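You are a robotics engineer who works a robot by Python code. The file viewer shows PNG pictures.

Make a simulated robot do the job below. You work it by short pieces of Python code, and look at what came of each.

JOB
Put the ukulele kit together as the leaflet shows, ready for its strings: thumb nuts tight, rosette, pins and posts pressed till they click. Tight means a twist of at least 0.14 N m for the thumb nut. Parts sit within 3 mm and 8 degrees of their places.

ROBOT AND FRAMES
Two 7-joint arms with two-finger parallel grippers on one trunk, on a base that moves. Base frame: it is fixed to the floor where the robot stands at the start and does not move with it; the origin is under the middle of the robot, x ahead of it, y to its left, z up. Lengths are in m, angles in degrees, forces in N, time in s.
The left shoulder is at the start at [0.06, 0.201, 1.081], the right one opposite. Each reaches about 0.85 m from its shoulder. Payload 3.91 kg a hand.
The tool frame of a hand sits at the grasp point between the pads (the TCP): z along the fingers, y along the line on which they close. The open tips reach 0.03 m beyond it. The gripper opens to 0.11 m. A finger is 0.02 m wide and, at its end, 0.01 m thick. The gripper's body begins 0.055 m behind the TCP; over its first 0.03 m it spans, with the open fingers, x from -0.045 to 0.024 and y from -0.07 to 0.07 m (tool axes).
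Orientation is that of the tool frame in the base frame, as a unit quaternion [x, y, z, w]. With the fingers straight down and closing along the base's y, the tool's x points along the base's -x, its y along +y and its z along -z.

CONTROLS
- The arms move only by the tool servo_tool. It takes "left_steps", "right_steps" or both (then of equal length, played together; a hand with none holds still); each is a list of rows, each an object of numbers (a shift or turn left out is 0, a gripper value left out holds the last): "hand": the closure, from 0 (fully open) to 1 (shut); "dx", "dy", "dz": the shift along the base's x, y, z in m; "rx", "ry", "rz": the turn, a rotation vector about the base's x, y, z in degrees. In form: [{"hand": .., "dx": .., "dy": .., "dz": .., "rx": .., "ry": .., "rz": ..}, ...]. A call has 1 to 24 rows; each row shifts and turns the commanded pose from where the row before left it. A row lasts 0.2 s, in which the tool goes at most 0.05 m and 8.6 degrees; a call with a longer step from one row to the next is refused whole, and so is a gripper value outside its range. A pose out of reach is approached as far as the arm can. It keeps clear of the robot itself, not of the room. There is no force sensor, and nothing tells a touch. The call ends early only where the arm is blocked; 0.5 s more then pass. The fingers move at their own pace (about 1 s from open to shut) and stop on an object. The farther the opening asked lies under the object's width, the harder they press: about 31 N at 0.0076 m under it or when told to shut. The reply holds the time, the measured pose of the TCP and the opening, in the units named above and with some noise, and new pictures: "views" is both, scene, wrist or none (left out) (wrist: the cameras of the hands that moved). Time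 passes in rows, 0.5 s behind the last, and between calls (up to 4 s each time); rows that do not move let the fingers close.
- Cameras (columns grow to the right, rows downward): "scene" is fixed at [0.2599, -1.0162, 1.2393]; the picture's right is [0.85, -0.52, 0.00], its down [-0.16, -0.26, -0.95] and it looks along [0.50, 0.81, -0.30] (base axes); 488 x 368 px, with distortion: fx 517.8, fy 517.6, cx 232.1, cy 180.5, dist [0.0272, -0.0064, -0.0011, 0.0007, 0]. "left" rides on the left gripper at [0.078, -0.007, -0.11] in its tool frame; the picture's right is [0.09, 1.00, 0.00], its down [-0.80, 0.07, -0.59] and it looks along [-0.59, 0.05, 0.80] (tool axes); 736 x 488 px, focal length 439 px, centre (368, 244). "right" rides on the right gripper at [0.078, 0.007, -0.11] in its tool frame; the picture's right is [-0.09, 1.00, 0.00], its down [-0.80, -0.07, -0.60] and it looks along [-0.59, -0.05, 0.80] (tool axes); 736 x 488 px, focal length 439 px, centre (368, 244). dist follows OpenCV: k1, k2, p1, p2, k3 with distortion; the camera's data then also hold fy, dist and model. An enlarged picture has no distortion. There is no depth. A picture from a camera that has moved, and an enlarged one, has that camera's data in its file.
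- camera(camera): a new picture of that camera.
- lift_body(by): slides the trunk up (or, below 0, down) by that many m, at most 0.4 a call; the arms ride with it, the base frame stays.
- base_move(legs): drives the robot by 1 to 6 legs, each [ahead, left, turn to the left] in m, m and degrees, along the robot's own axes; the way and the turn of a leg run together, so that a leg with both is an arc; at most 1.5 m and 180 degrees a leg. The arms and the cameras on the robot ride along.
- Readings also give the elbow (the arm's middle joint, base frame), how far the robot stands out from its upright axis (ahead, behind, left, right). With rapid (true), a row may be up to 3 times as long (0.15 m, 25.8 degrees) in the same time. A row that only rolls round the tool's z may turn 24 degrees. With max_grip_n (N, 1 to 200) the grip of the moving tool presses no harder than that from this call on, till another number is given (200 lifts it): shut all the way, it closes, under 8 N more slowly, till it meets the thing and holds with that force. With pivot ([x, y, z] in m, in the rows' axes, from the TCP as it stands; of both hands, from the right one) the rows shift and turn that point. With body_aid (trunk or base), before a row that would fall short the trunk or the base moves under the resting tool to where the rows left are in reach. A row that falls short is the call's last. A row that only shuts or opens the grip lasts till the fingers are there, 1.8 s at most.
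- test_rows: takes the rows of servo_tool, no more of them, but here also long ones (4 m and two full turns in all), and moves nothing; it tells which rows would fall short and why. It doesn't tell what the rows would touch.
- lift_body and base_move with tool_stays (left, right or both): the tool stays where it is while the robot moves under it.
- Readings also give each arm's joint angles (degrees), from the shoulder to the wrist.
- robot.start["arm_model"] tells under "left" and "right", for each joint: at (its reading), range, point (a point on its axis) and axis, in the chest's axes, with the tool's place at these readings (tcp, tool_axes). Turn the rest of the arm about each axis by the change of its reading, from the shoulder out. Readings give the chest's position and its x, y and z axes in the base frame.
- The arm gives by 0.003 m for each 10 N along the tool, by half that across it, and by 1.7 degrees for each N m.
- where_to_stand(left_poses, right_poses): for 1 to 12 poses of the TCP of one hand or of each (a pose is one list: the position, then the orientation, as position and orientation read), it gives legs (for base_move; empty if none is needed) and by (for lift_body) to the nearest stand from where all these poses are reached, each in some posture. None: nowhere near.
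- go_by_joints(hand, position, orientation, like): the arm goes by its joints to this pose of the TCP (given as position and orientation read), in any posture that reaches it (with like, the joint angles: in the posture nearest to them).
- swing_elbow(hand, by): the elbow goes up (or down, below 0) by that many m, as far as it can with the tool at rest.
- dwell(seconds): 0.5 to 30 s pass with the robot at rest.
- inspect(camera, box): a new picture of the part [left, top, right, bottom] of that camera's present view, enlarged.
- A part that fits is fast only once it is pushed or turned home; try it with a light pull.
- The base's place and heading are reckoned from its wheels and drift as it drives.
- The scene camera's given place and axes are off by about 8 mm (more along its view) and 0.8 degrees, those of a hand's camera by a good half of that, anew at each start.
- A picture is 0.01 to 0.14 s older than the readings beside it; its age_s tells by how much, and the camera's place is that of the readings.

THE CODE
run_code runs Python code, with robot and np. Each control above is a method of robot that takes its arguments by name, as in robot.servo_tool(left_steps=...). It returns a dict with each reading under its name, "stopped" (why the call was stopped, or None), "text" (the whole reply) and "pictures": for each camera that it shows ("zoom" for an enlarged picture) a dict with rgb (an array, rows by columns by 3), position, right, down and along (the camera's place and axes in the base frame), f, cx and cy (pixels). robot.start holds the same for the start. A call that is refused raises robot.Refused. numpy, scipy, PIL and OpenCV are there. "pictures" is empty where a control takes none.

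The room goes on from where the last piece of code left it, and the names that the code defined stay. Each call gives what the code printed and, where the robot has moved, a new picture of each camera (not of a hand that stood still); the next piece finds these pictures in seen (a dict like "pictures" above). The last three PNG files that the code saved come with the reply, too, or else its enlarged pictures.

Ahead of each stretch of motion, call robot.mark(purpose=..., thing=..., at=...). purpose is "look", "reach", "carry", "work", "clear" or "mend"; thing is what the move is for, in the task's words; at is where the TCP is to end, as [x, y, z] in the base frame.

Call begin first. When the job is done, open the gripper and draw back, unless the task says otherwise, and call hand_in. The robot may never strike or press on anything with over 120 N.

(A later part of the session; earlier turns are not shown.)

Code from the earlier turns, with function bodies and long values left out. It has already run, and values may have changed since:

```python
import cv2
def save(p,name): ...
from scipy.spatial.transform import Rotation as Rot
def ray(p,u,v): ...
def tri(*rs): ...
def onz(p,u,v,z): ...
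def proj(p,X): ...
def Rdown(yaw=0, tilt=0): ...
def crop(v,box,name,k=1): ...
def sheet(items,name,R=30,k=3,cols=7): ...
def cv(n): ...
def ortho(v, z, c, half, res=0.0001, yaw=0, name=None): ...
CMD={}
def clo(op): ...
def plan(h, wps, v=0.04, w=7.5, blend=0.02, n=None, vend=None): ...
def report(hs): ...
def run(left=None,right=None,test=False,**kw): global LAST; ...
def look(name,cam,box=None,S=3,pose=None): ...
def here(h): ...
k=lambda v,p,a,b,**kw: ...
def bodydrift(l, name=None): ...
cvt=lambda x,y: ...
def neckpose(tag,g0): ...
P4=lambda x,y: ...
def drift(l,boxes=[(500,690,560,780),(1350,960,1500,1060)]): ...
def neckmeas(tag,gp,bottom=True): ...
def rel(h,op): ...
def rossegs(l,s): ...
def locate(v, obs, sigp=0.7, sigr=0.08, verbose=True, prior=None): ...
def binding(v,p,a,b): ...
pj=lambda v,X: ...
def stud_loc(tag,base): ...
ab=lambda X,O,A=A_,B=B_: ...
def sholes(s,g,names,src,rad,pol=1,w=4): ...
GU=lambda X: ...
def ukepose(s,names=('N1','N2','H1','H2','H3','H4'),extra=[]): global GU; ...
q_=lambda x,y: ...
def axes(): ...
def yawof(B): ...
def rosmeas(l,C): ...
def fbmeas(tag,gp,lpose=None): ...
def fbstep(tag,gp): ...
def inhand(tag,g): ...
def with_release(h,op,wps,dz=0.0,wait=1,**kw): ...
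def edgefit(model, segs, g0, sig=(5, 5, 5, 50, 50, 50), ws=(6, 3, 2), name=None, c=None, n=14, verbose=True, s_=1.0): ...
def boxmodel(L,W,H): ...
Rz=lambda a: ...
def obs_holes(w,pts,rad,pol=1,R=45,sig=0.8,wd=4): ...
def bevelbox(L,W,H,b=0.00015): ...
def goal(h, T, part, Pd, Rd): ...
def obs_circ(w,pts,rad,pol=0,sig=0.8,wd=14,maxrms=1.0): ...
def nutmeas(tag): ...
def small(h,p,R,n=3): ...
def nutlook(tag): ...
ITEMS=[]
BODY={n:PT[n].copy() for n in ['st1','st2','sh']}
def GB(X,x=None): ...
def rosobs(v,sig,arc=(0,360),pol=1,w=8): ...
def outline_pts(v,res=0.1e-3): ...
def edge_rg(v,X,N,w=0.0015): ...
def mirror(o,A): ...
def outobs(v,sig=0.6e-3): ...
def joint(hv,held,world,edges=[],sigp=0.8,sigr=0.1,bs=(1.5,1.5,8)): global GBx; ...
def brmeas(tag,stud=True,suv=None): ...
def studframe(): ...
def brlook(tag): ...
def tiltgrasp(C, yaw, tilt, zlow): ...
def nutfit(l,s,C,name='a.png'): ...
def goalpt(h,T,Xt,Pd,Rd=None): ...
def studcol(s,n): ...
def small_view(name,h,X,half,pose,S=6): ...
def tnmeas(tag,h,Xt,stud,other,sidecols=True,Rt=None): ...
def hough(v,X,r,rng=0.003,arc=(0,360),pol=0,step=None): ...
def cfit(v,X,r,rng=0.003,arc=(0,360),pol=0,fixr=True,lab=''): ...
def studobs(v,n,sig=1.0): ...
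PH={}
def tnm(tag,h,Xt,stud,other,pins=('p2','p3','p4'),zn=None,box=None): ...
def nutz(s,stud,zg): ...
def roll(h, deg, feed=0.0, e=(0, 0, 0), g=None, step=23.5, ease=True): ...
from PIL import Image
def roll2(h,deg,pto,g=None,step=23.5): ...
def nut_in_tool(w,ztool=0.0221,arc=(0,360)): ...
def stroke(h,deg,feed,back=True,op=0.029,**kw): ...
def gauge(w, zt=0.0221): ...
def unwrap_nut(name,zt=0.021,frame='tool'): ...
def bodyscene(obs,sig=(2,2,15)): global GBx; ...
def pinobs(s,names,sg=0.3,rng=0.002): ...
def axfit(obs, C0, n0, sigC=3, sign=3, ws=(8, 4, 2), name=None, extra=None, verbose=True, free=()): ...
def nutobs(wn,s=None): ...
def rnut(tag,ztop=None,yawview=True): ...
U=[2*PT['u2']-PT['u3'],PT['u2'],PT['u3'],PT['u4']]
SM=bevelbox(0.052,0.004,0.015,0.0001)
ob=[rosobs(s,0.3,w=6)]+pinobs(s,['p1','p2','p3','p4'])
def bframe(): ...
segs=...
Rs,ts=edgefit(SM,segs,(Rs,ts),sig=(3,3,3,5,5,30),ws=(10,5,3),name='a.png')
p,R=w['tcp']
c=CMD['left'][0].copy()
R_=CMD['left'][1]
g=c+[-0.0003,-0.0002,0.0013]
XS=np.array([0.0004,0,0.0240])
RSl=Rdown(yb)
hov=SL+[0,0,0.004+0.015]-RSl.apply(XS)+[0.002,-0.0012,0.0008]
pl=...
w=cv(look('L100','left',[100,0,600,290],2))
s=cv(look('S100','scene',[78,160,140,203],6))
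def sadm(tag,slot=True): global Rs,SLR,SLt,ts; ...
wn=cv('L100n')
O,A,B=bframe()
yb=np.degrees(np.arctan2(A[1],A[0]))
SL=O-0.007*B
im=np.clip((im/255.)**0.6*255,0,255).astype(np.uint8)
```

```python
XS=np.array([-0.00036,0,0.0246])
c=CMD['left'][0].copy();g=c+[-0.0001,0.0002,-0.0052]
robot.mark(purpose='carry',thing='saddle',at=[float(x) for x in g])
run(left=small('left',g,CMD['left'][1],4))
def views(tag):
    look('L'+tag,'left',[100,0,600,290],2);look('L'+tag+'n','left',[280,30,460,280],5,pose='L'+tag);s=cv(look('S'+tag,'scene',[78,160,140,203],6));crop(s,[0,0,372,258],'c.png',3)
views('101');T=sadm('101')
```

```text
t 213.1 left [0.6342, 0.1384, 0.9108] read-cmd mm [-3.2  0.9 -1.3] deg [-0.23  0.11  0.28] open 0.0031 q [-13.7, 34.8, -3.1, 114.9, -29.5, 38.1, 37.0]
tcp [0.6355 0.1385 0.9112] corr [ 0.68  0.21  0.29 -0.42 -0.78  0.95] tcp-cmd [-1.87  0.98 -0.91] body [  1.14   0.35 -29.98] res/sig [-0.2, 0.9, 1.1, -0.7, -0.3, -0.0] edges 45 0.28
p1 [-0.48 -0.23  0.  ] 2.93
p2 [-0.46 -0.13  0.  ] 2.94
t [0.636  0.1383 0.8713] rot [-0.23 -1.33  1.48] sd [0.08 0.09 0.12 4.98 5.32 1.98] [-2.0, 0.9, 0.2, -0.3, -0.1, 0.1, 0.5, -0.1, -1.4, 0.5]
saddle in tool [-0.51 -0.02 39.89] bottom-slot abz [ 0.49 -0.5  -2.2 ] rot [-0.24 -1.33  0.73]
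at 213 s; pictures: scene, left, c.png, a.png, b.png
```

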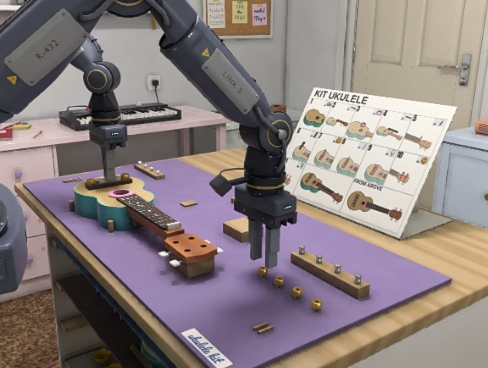

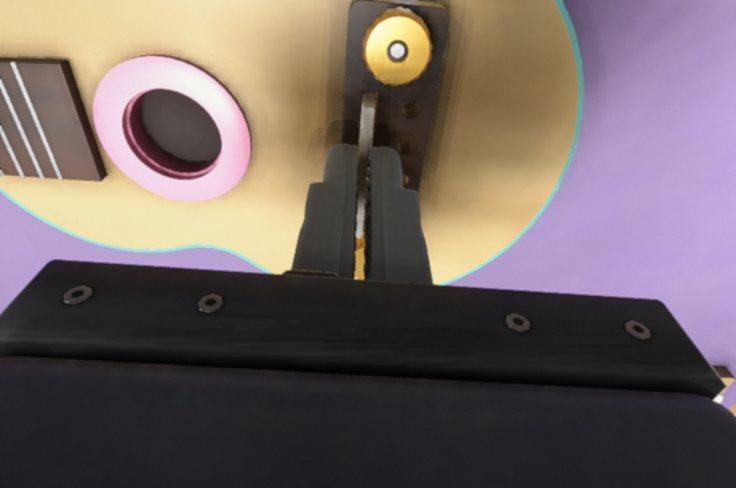

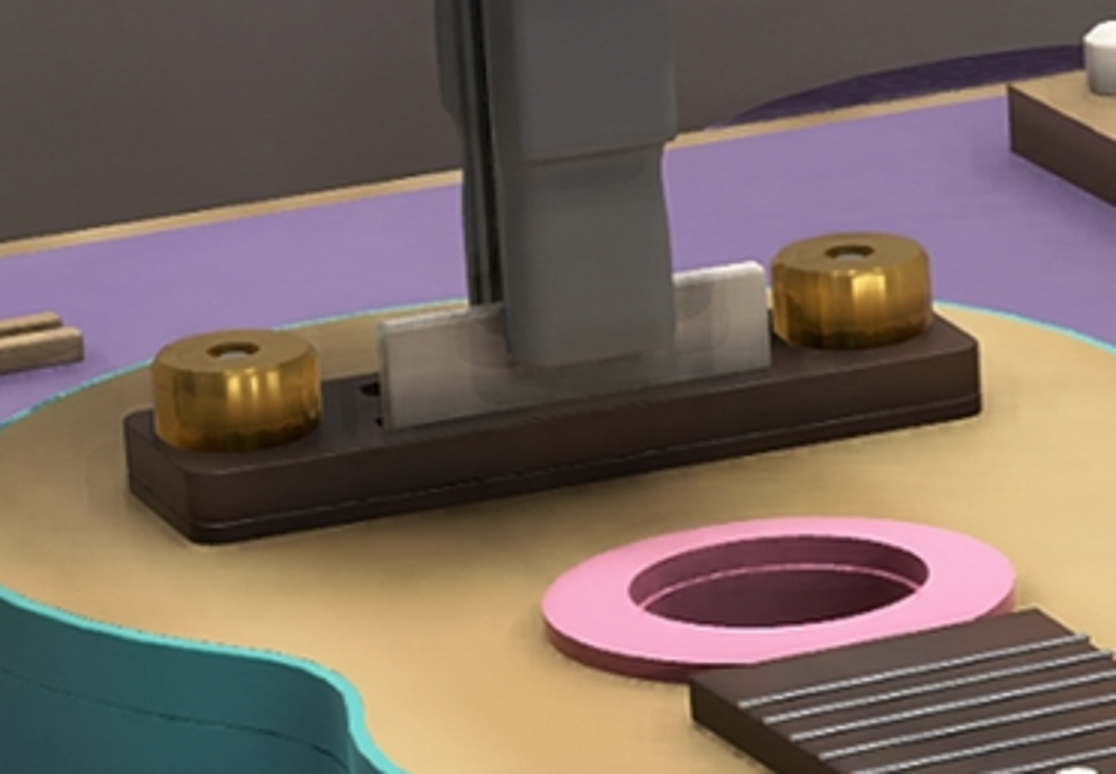

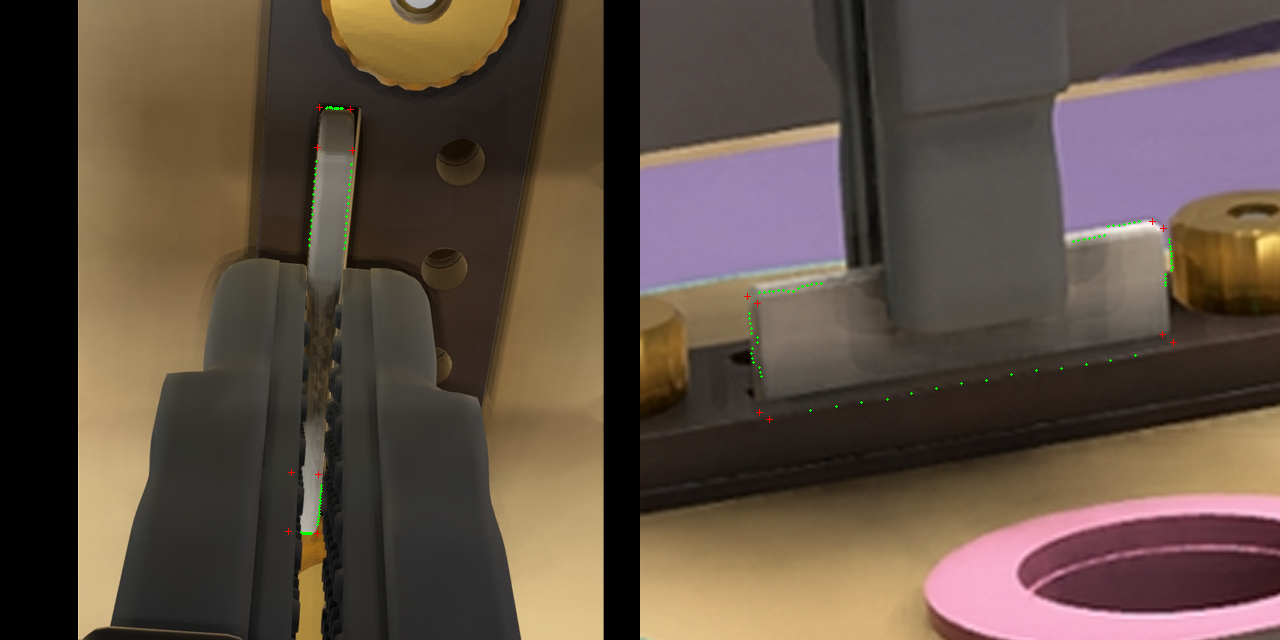

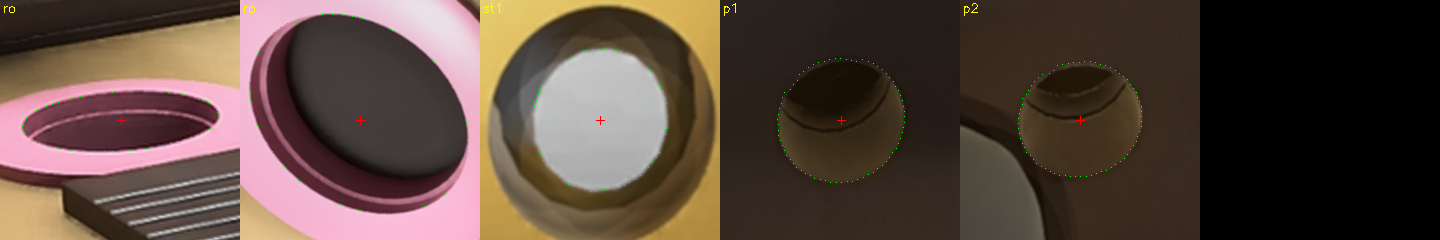

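```python
c=CMD['left'][0].copy();g=c+[-0.0003,0.0002,-0.008]
robot.mark(purpose='work',thing='saddle',at=[float(x) for x in g+[0,0,0.003]])
run(left=small('left',g,CMD['left'][1],5))
views('102')
w=cv('L102');wn=cv('L102n');s=cv('S102')
T=joint('L102',[],[rosobs(s,0.4,w=4),rosobs(w,1.0,w=8)]+[(wn,BODY['st1'],cfit(wn,GB(BODY['st1']),0.002,rng=0.002,pol=-1,lab='st1')['uv'],1.5)],outobs(w),bs=(0.4,0.4,3));ITEMS.clear()
print('saddle bottom by tool',(T[0]+T[1]@(XS+[0,0,0.015]))[2]-0.8735)
save(cv('L102n'),'a.png')
```

```text
t 214.3 left [0.6347, 0.1385, 0.9062] read-cmd mm [-2.4  0.8  2.1] deg [-0.12  0.11  0.28] open 0.0031 q [-13.6, 35.5, -3.4, 114.9, -29.9, 37.3, 37.2]
tcp [0.6355 0.139  0.9064] corr [ 0.11  0.37  0.17 -0.77 -0.64  0.69] tcp-cmd [-1.61  1.26  2.31] body [  1.29   0.44 -31.25] res/sig [-0.1, 0.7, 0.8, -0.7, -0.1, -0.0] edges 43 0.31
saddle bottom by tool -0.006691517793657842
at 214 s; pictures: scene, left, c.png, a.png
```

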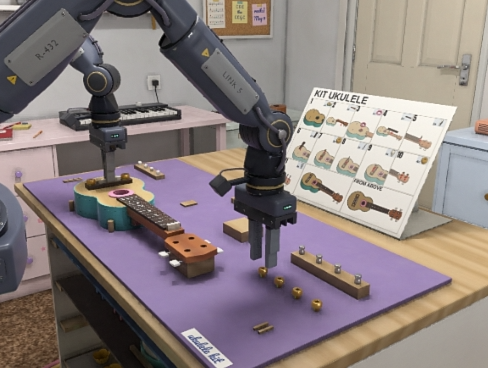

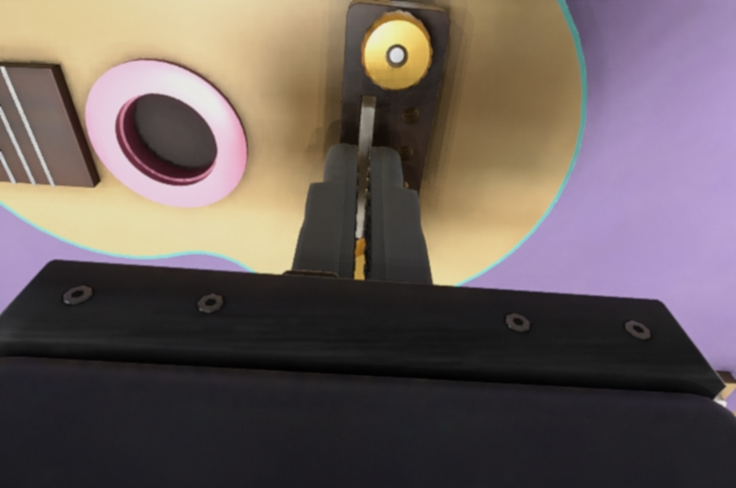

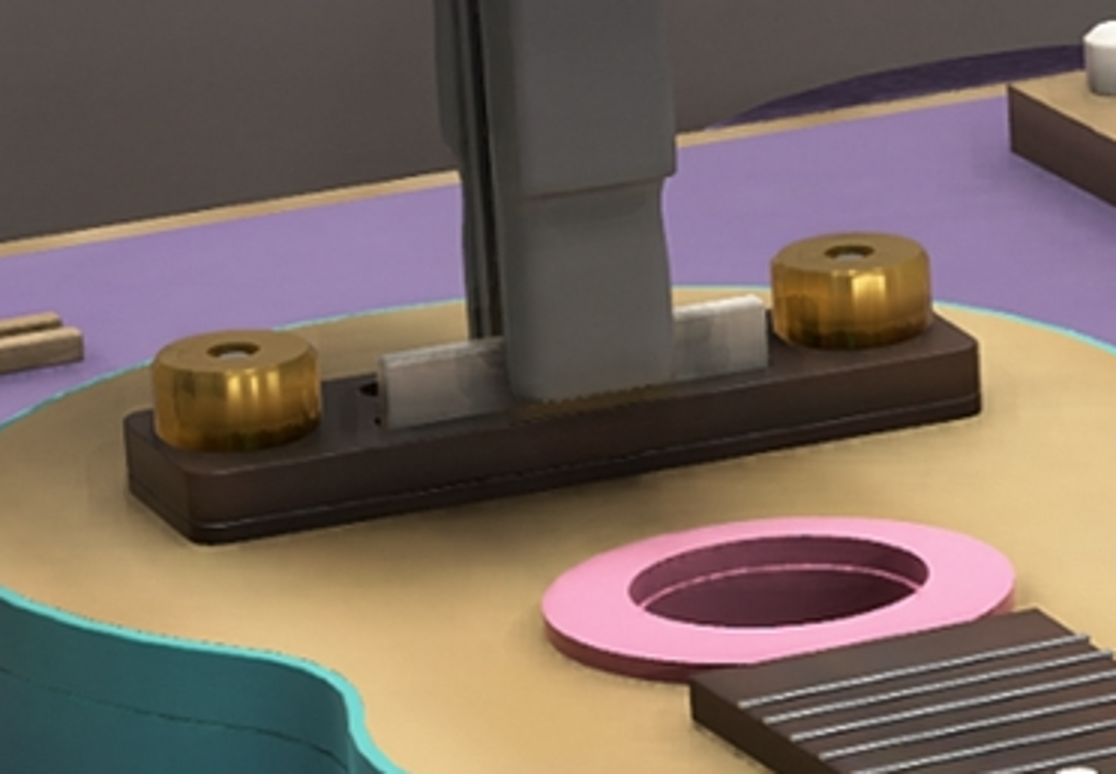

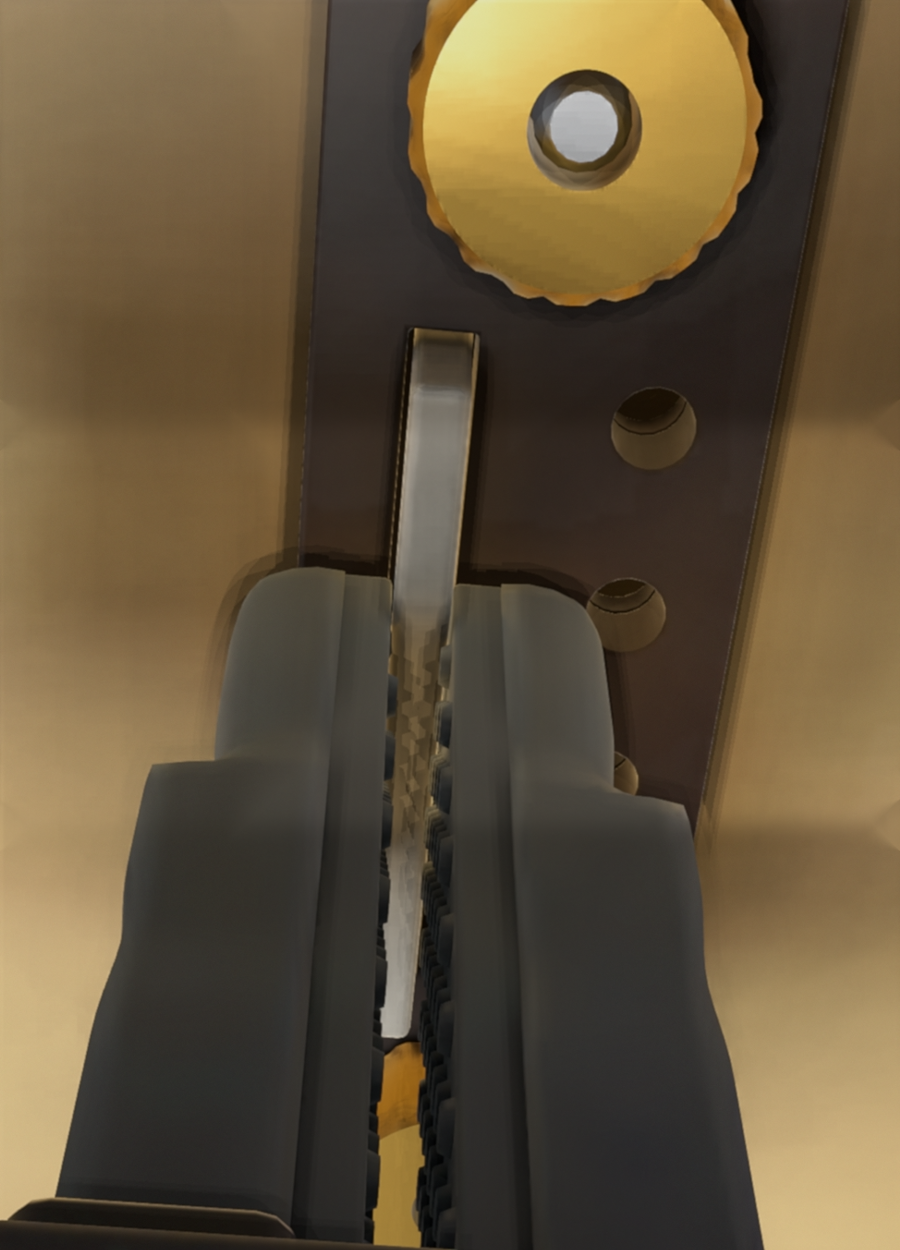

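```python
s=cv(look('S103','scene',[130,155,170,185],6))
G=[np.array([0.8303,0.3036,0.8313]),np.array([0.8283,0.3436,0.8313]),np.array([0.8263,0.3835,0.8313]),np.array([0.8242,0.4229,0.8313])]
def sideview(v,C,half=0.012,z0=-0.03,z1=0.005,res=0.04e-3,grid=True):
    d=C-v['position'];d[2]=0;d/=np.linalg.norm(d);rt=np.array([d[1],-d[0],0])
    gx,gz=np.meshgrid(np.arange(-half,half,res),np.arange(z1,z0,-res));X=C+gx[...,None]*rt+gz[...,None]*np.array([0,0,1.]);uv=proj(v,X).astype(np.float32)
    im=cv2.remap(v['rgb'],uv[...,0],uv[...,1],cv2.INTER_CUBIC)
    if grid:
        for z in np.arange(np.ceil(z0*1000),z1*1000):
            r=int(round((z1-z*1e-3)/res))
            if r<im.shape[0]: im[r,::(3 if z%5==0 else 12)]=(255,0,0) if z else (0,255,0)
        for x in np.arange(np.ceil(-half*1000),half*1000):
            im[::(3 if x%5==0 else 12),int(round((half+x*1e-3)/res))]=(255,0,0) if x else (0,255,0)
    return im
Image.fromarray(np.hstack([sideview(s,g,0.008,-0.017,0.003,0.035e-3) for g in G])).save('a.png')
m3=cv('m3');Image.fromarray(np.hstack([sideview(m3,U[3],0.012,-0.021,0.005,0.035e-3),sideview(m3,onz(m3,500+1433/2,474/2,0.8455),0.012,-0.021,0.005,0.035e-3)])).save('b.png')
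```

```text
at 214 s; pictures: a.png, b.png
```

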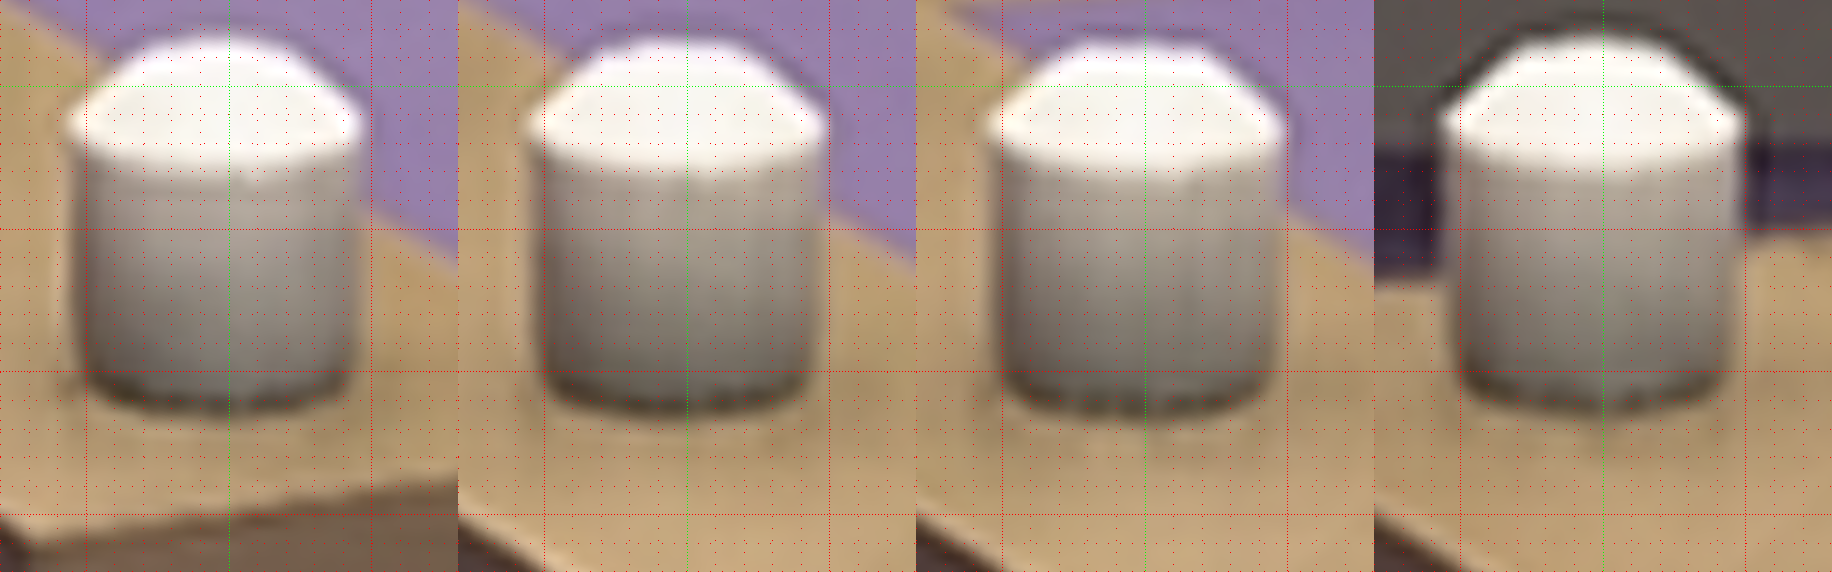

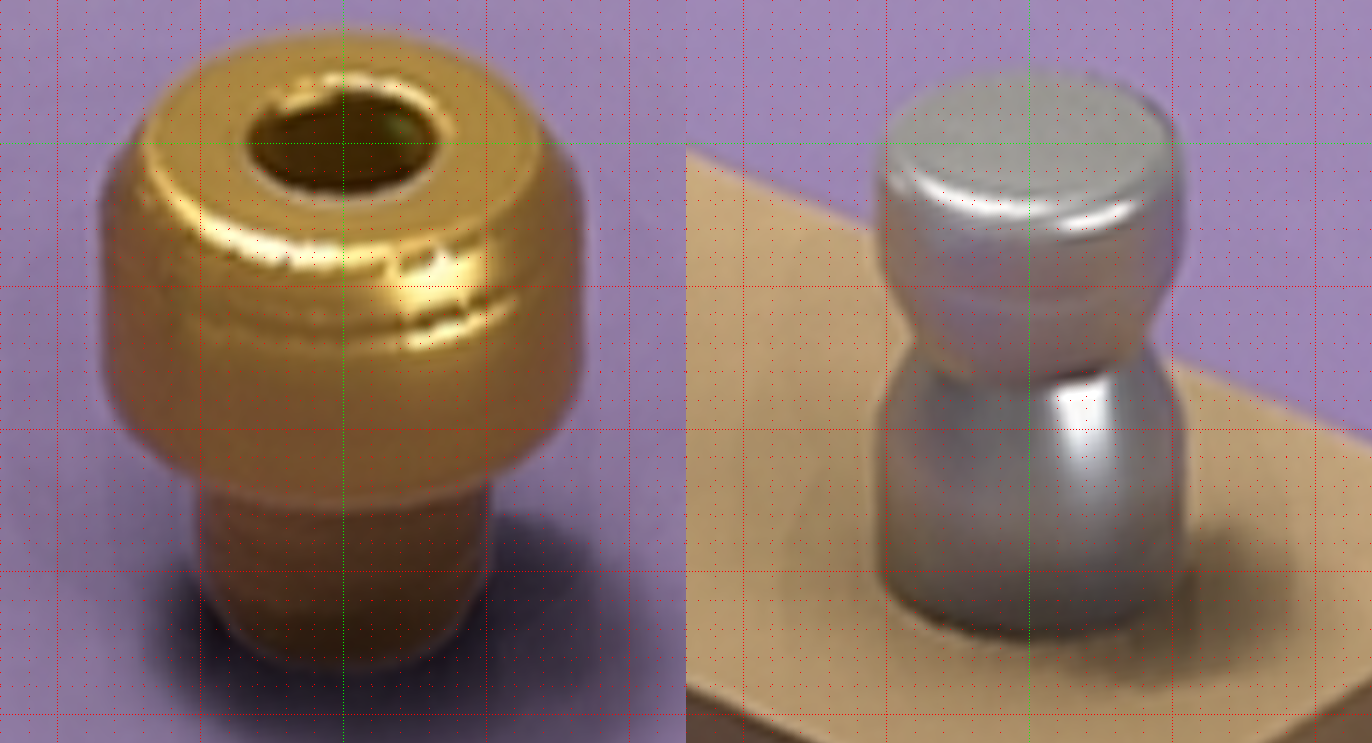

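```python
c=CMD['left'][0].copy();RP=Rdown(1.0)
hov=G[0]+[0.0015,0.0,0.0307+0.010+0.001]
pl0,pl=with_release('left',0.013,[(c+[0,0,0.028],None,None),(np.array([0.78,0.265,0.925]),RP,0.022),(hov+[0,0,0.015],RP,None),(hov,RP,None)],dz=0.003)
run(left=pl0+pl,test=True)
robot.mark(purpose='clear',thing='saddle',at=[float(x) for x in c+[0,0,0.028]])
run(left=pl0)
robot.mark(purpose='reach',thing='pin',at=[float(x) for x in hov])
run(left=pl)
w=cv(look('L104','left',[300,90,530,220],6));save(w,'a.png')
s=cv(look('S104','scene',[78,155,175,203],6));crop(s,[0,0,582,288],'b.png',3)
```

```text
12 every row is in reach
t 215.2 left [0.635, 0.1393, 0.9044] read-cmd mm [-2.1  1.6 -2.7] deg [-0.    0.11  0.06] open 0.0128 q [-13.7, 35.6, -3.5, 115.1, -30.0, 37.2, 37.3]
t 217.6 left [0.8297, 0.3045, 0.87] read-cmd mm [-2.1  0.9 -3. ] deg [-0.23 -0.   -0.08] open 0.0219 q [10.2, 56.0, -0.9, 65.3, -22.7, 56.9, 2.7]
at 218 s; pictures: scene, left, a.png, b.png
```

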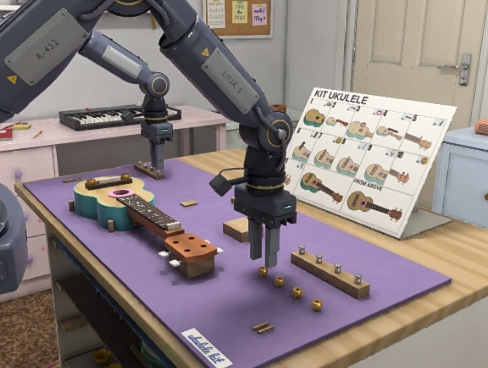

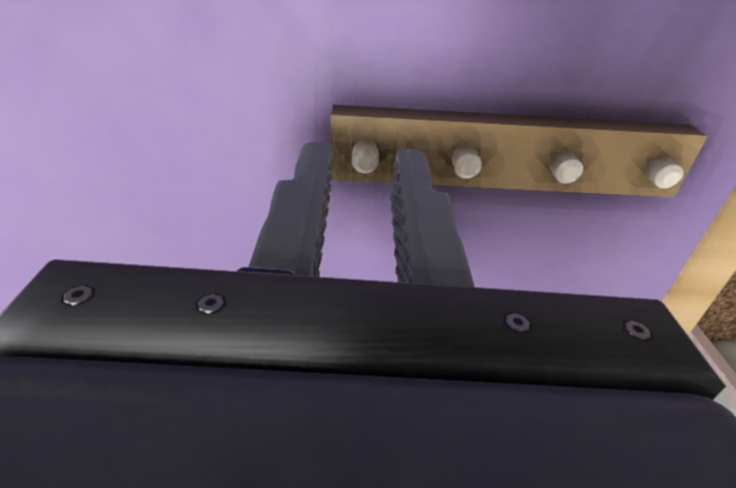

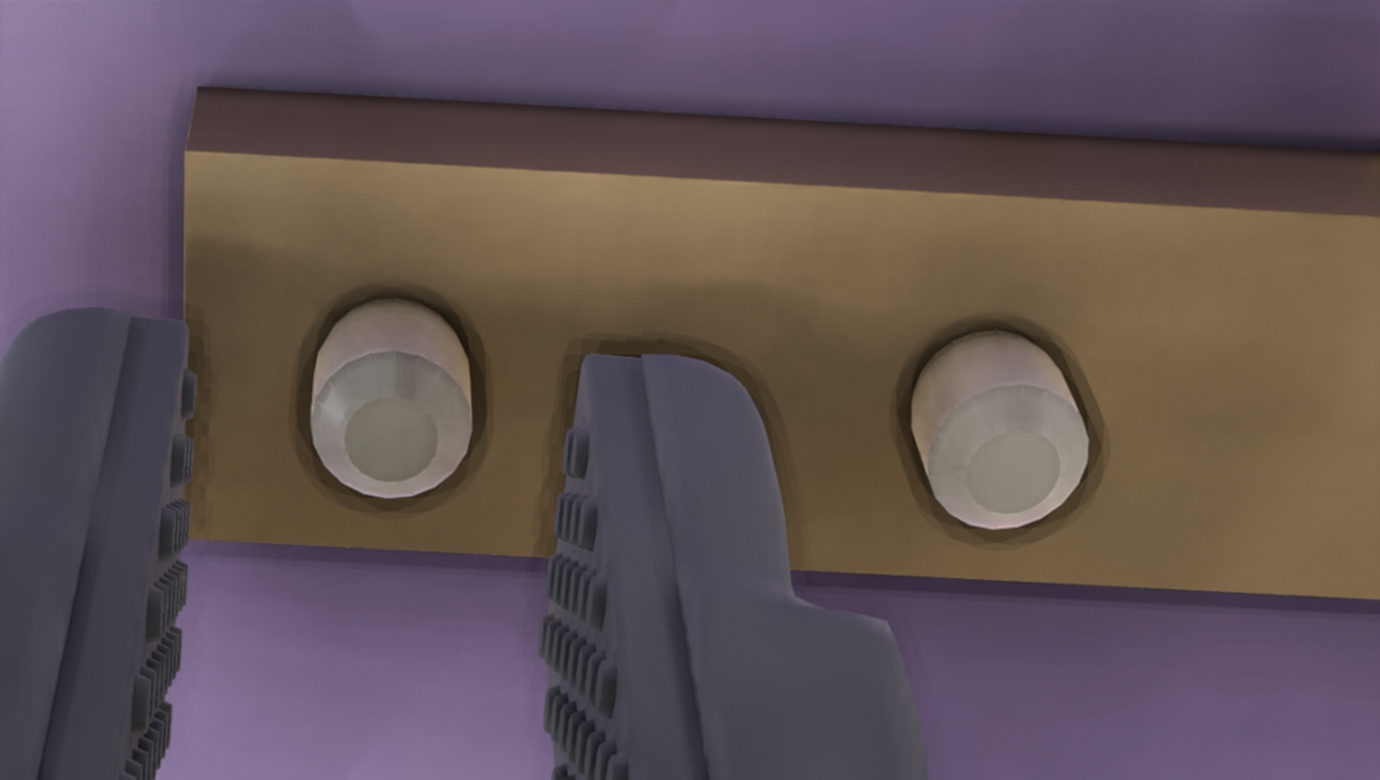

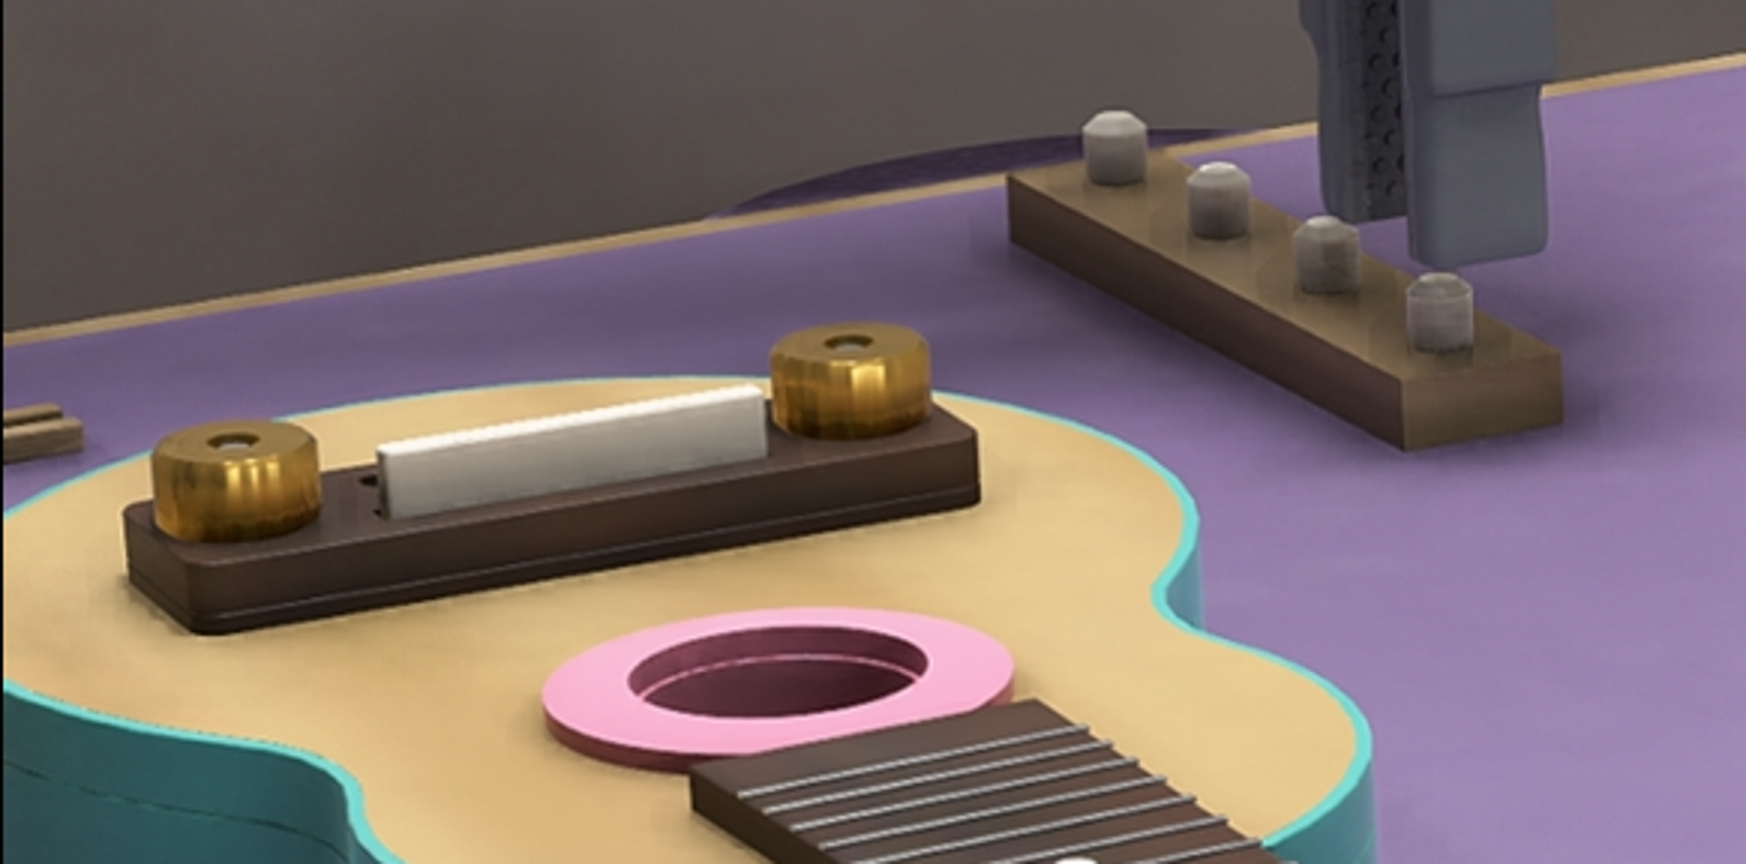

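```python
w=cv('L104');s=cv('S103')
def pinfit_obs(w,s=None,free=False):
    o=[dict(v=w,r=PR,h=0,arc=(10,170),n=24,id='sh',pol=-1),dict(v=w,r=PR,h=0,arc=(200,340),n=16,id='sh',wt=0.5),dict(v=w,r=PRT,h=PHT,n=24,id='top',wt=0.6),dict(v=w,r=PR,h=-PH,arc=(200,340),n=20,id='bot',pol=-1)]
    if s is not None: o+=[dict(v=s,r=PR,h=(-0.006,-0.002),side=1,n=6),dict(v=s,r=PR,h=(-0.006,-0.002),side=-1,n=6),dict(v=s,r=PR,h=0,arc=(220,320),n=10,id='sh'),dict(v=s,r=PRT,h=PHT,arc=(50,130),n=6,id='top')]
    return o
PR,PRT,PHT,PH=0.005,0.00285,0.0022,0.009
X,e=tri(ray(w,391,424),ray(s,*proj(s,G[0]+[-0.0004,0.0002,-0.0013])));print(X,e)
C,n=axfit(pinfit_obs(w,s),X,[0,0,1],sign=0.3,free=[('sh','r'),('top','r'),('top','h'),('bot','h'),('bot','r')],name='a.png')
X2,e=tri(ray(w,1007,456),ray(s,*proj(s,G[1]+[-0.0003,0.0002,-0.0013])));print(X2,e)
C2,n=axfit(pinfit_obs(w,s),X2,[0,0,1],sign=0.3,free=[('sh','r'),('top','r'),('top','h'),('bot','h'),('bot','r')],name='b.png')
p,R=w['tcp'];print(p,(p-CMD['left'][0])*1000,(R.T@(C-p)*1000).round(2))
s2=cv('S104');print('rack corner',tri(ray(w,185,150),ray(s2,1403/3-.33,378/3-.33)),tri(ray(w,198,87),ray(s2,1407/3-.33,452/3-.33)))
```

```text
[0.8307 0.3055 0.8295] [0.08, 0.08]
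C [0.8309 0.3055 0.8294] tilt deg [-0.  0.] sd [0.09 0.02 0.18 0.29 0.21 0.03 0.04 0.13 0.25 0.07] free [ 0.16  0.11 -0.22  0.35 -0.15] med [0.1, 0.1, -0.0, 0.0, 0.3, -0.9, -0.4, -0.2] mad [0.2, 0.2, 0.0, 0.2, 0.3, 0.9, 0.4, 0.2]
[0.8287 0.3453 0.8296] [0.09, 0.09]
C [0.829  0.3454 0.8293] tilt deg [-0.04  0.04] sd [0.1  0.06 0.19 0.27 0.24 0.03 0.04 0.12 0.21 0.08] free [ 0.17  0.11 -0.2   0.09 -0.22] med [0.0, 0.1, 0.0, -0.0, 0.5, -0.9, -0.3, -0.2] mad [0.2, 0.1, 0.1, 0.2, 0.5, 0.9, 0.3, 0.2]
[0.83   0.3045 0.8696] [-1.7546  0.9061 -3.4092] [-0.92  1.11 40.16]
rack corner (array([0.8177, 0.2909, 0.8205]), [0.06, 0.06]) (array([0.8179, 0.291 , 0.8084]), [0.03, 0.03])
at 218 s; pictures: a.png, b.png
```

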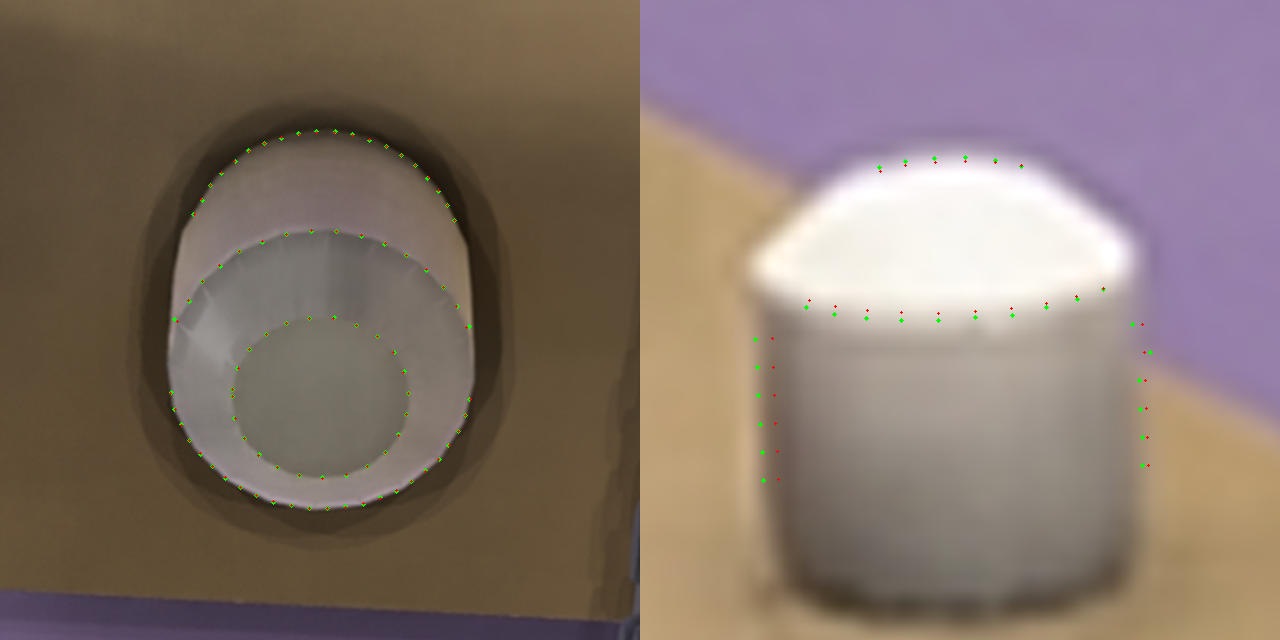

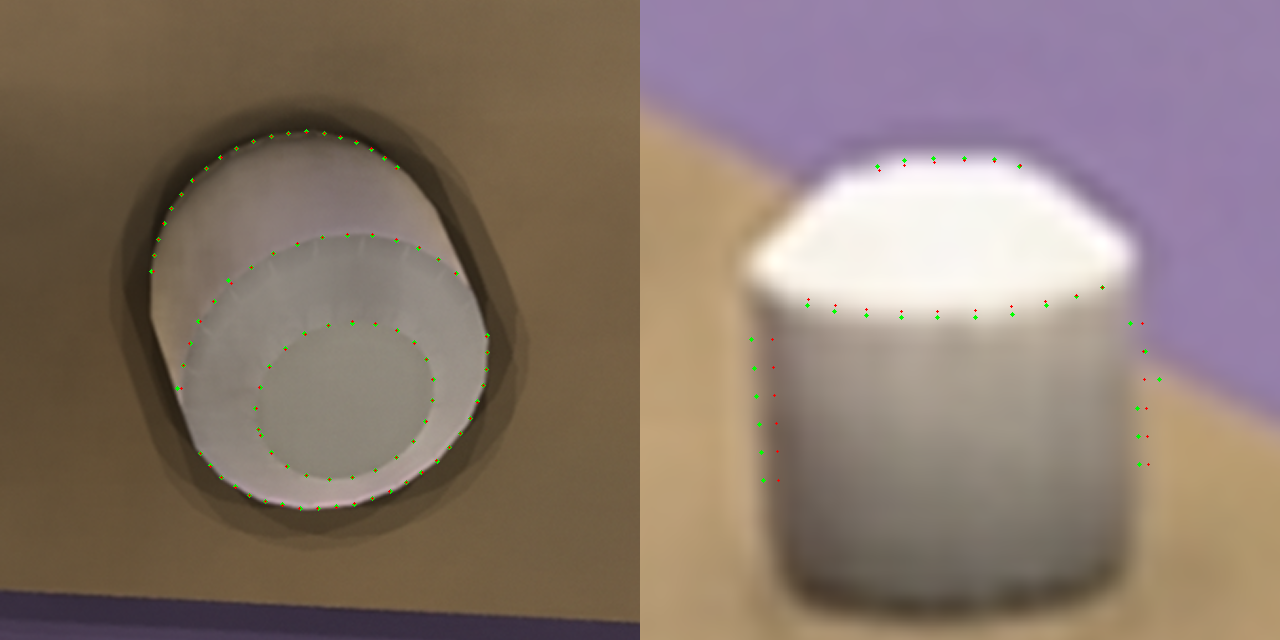

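```python
PR,PRT,PHT,PH,PRB=0.00516,0.00296,0.002,0.0088,0.00482
G=[C,C2,C2+(C2-C),C2+2*(C2-C)]
def pobs(w,held=False,s=None):
    a=(35,145) if held else (10,170)
    o=[dict(v=w,r=PR,h=0,arc=a,n=24,pol=-1 if not held else 0),dict(v=w,r=PR,h=0,arc=(215,325),n=16,wt=0.6),dict(v=w,r=PRT,h=PHT,n=24,wt=0.6),dict(v=w,r=PRB,h=-PH,arc=(205,335),n=20)]
    return o
def pin_in_tool(tag,X,pose=None,name=None,held=False,sign=0.5,sigC=1.5):
    w=cv(look('L'+tag,'left',[320,115,410,205],6,pose=pose));p,R=w['tcp']
    X=X(p,R) if callable(X) else X
    m=cfit(w,X,PR,rng=0.003,arc=(0,360));ITEMS.clear()
    C,n=axfit(pobs(w,held),m['C'],-R[:,2] if held else [0,0,1],sigC=sigC,sign=sign,name=name)
    Xt=R.T@(C-p);print('pin in tool',(Xt*1000).round(2),'tcp-cmd',((p-CMD['left'][0])*1000).round(1));return Xt,R.T@n
c=CMD['left'][0].copy();d=np.array([-0.0011,0.0011,-0.0143])
robot.mark(purpose='reach',thing='pin',at=[float(x) for x in c+d])
run(left=plan('left',[(c+d*[1,1,0.3],None,0.019),(c+d,None,0.019)],v=0.012,blend=0.003))
Xt,nt=pin_in_tool('105',G[0],name='a.png',sigC=0.7)
```

```text
t 218.7 left [0.8276, 0.3037, 0.8565] read-cmd mm [-3.1 -1.  -2.2] deg [-0.12  0.11 -0.08] open 0.0192 q [10.6, 57.2, -1.2, 65.4, -22.8, 55.5, 2.7]
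C [0.8303 0.3046 0.8298] tilt deg [-0.03  0.07] sd [0.16 0.03 0.29 0.24 0.26] free [] med [-0.0, 0.0, -0.1, -0.1] mad [0.2, 0.2, 0.1, 0.3]
pin in tool [-1.79  0.69 26.93] tcp-cmd [-2.2 -0.8 -2. ]
at 219 s; pictures: scene, left, a.png
```

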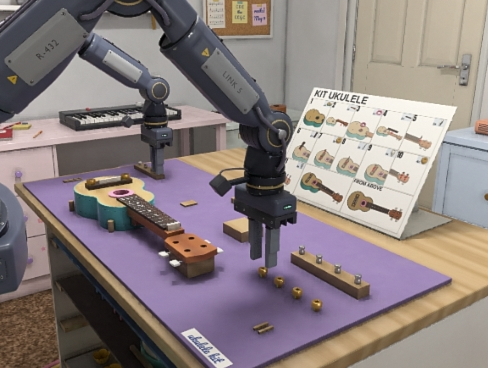

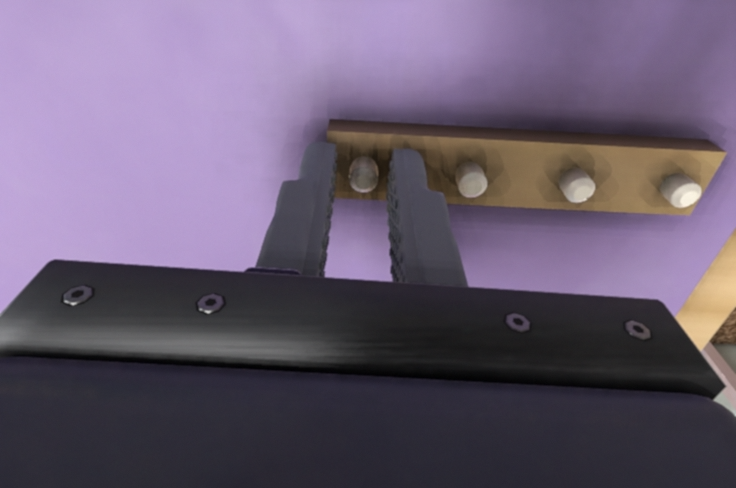

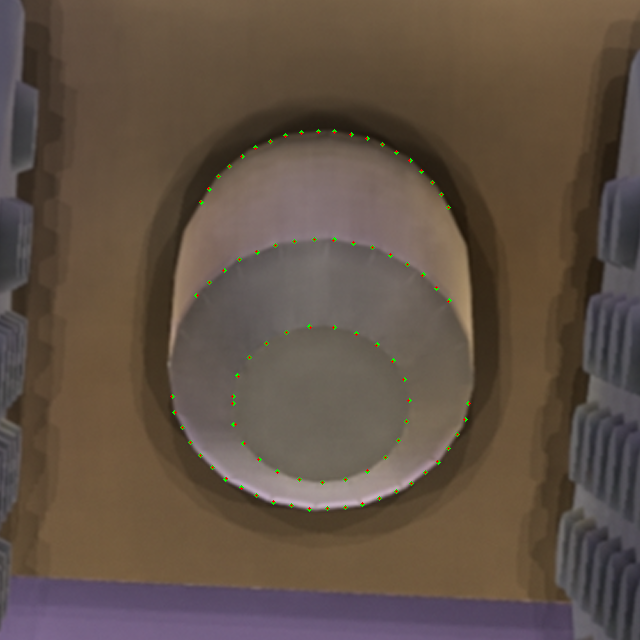

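```python
for n_,d_ in zip(['p1','p2','p3','p4'],[(-0.46,-0.22),(-0.44,-0.12),(-0.44,-0.03),(-0.44,0.06)]): BODY[n_]=BODY[n_]+np.r_[d_,0]*1e-3
c=CMD['left'][0].copy();R_=CMD['left'][1];g=c+[0,0.0005,-0.0016]
run(left=[(g,R_,clo(0.019)),(g,R_,1.0)])
XP=np.array([-0.0018,0,0.0255])
hov=GB(BODY['p4'])+[0,0,0.003+0.012+PH]-RP.apply(XP)+[0.002,-0.0011,0.0012]
pl=plan('left',[(g+[0,0,0.022],None,None),(g+[-0.01,-0.008,0.05],None,None),(hov+[0.03,0.03,0.015],None,None),(hov+[0,0,0.008],None,None),(hov,None,None)],blend=0.012)
run(left=pl,test=True);print(np.array([x[0] for x in pl[:4]])-g)
robot.mark(purpose='carry',thing='pin',at=[float(x) for x in hov])
run(left=pl)
w=cv(look('L106','left',[100,0,600,290],2));save(w,'a.png')
wn=cv(look('L106n','left',[300,60,430,210],6,pose='L106'));save(wn,'c.png')
s=cv(look('S106','scene',[78,160,140,203],6));crop(s,[0,0,372,258],'b.png',3)
```

```text
t 219.6 left [0.8277, 0.3041, 0.856] read-cmd mm [-3.  -1.1 -1.1] deg [ 0.11  0.23 -0.08] open 0.0085 q [10.6, 57.3, -1.2, 65.2, -22.8, 55.6, 2.6]
9 every row is in reach
[[-0.     -0.      0.0126]
 [-0.0084 -0.0068  0.0445]
 [-0.0341 -0.0284  0.0557]
 [-0.0624 -0.0525  0.0624]]
t 221.9 left [0.6554, 0.1536, 0.9224] read-cmd mm [-0.8  0.5 -1.6] deg [ 0.11  0.23 -0.08] open 0.0085 q [-11.1, 34.1, -2.7, 110.8, -28.0, 41.9, 32.2]
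at 222 s; pictures: scene, left, a.png, c.png, b.png
```

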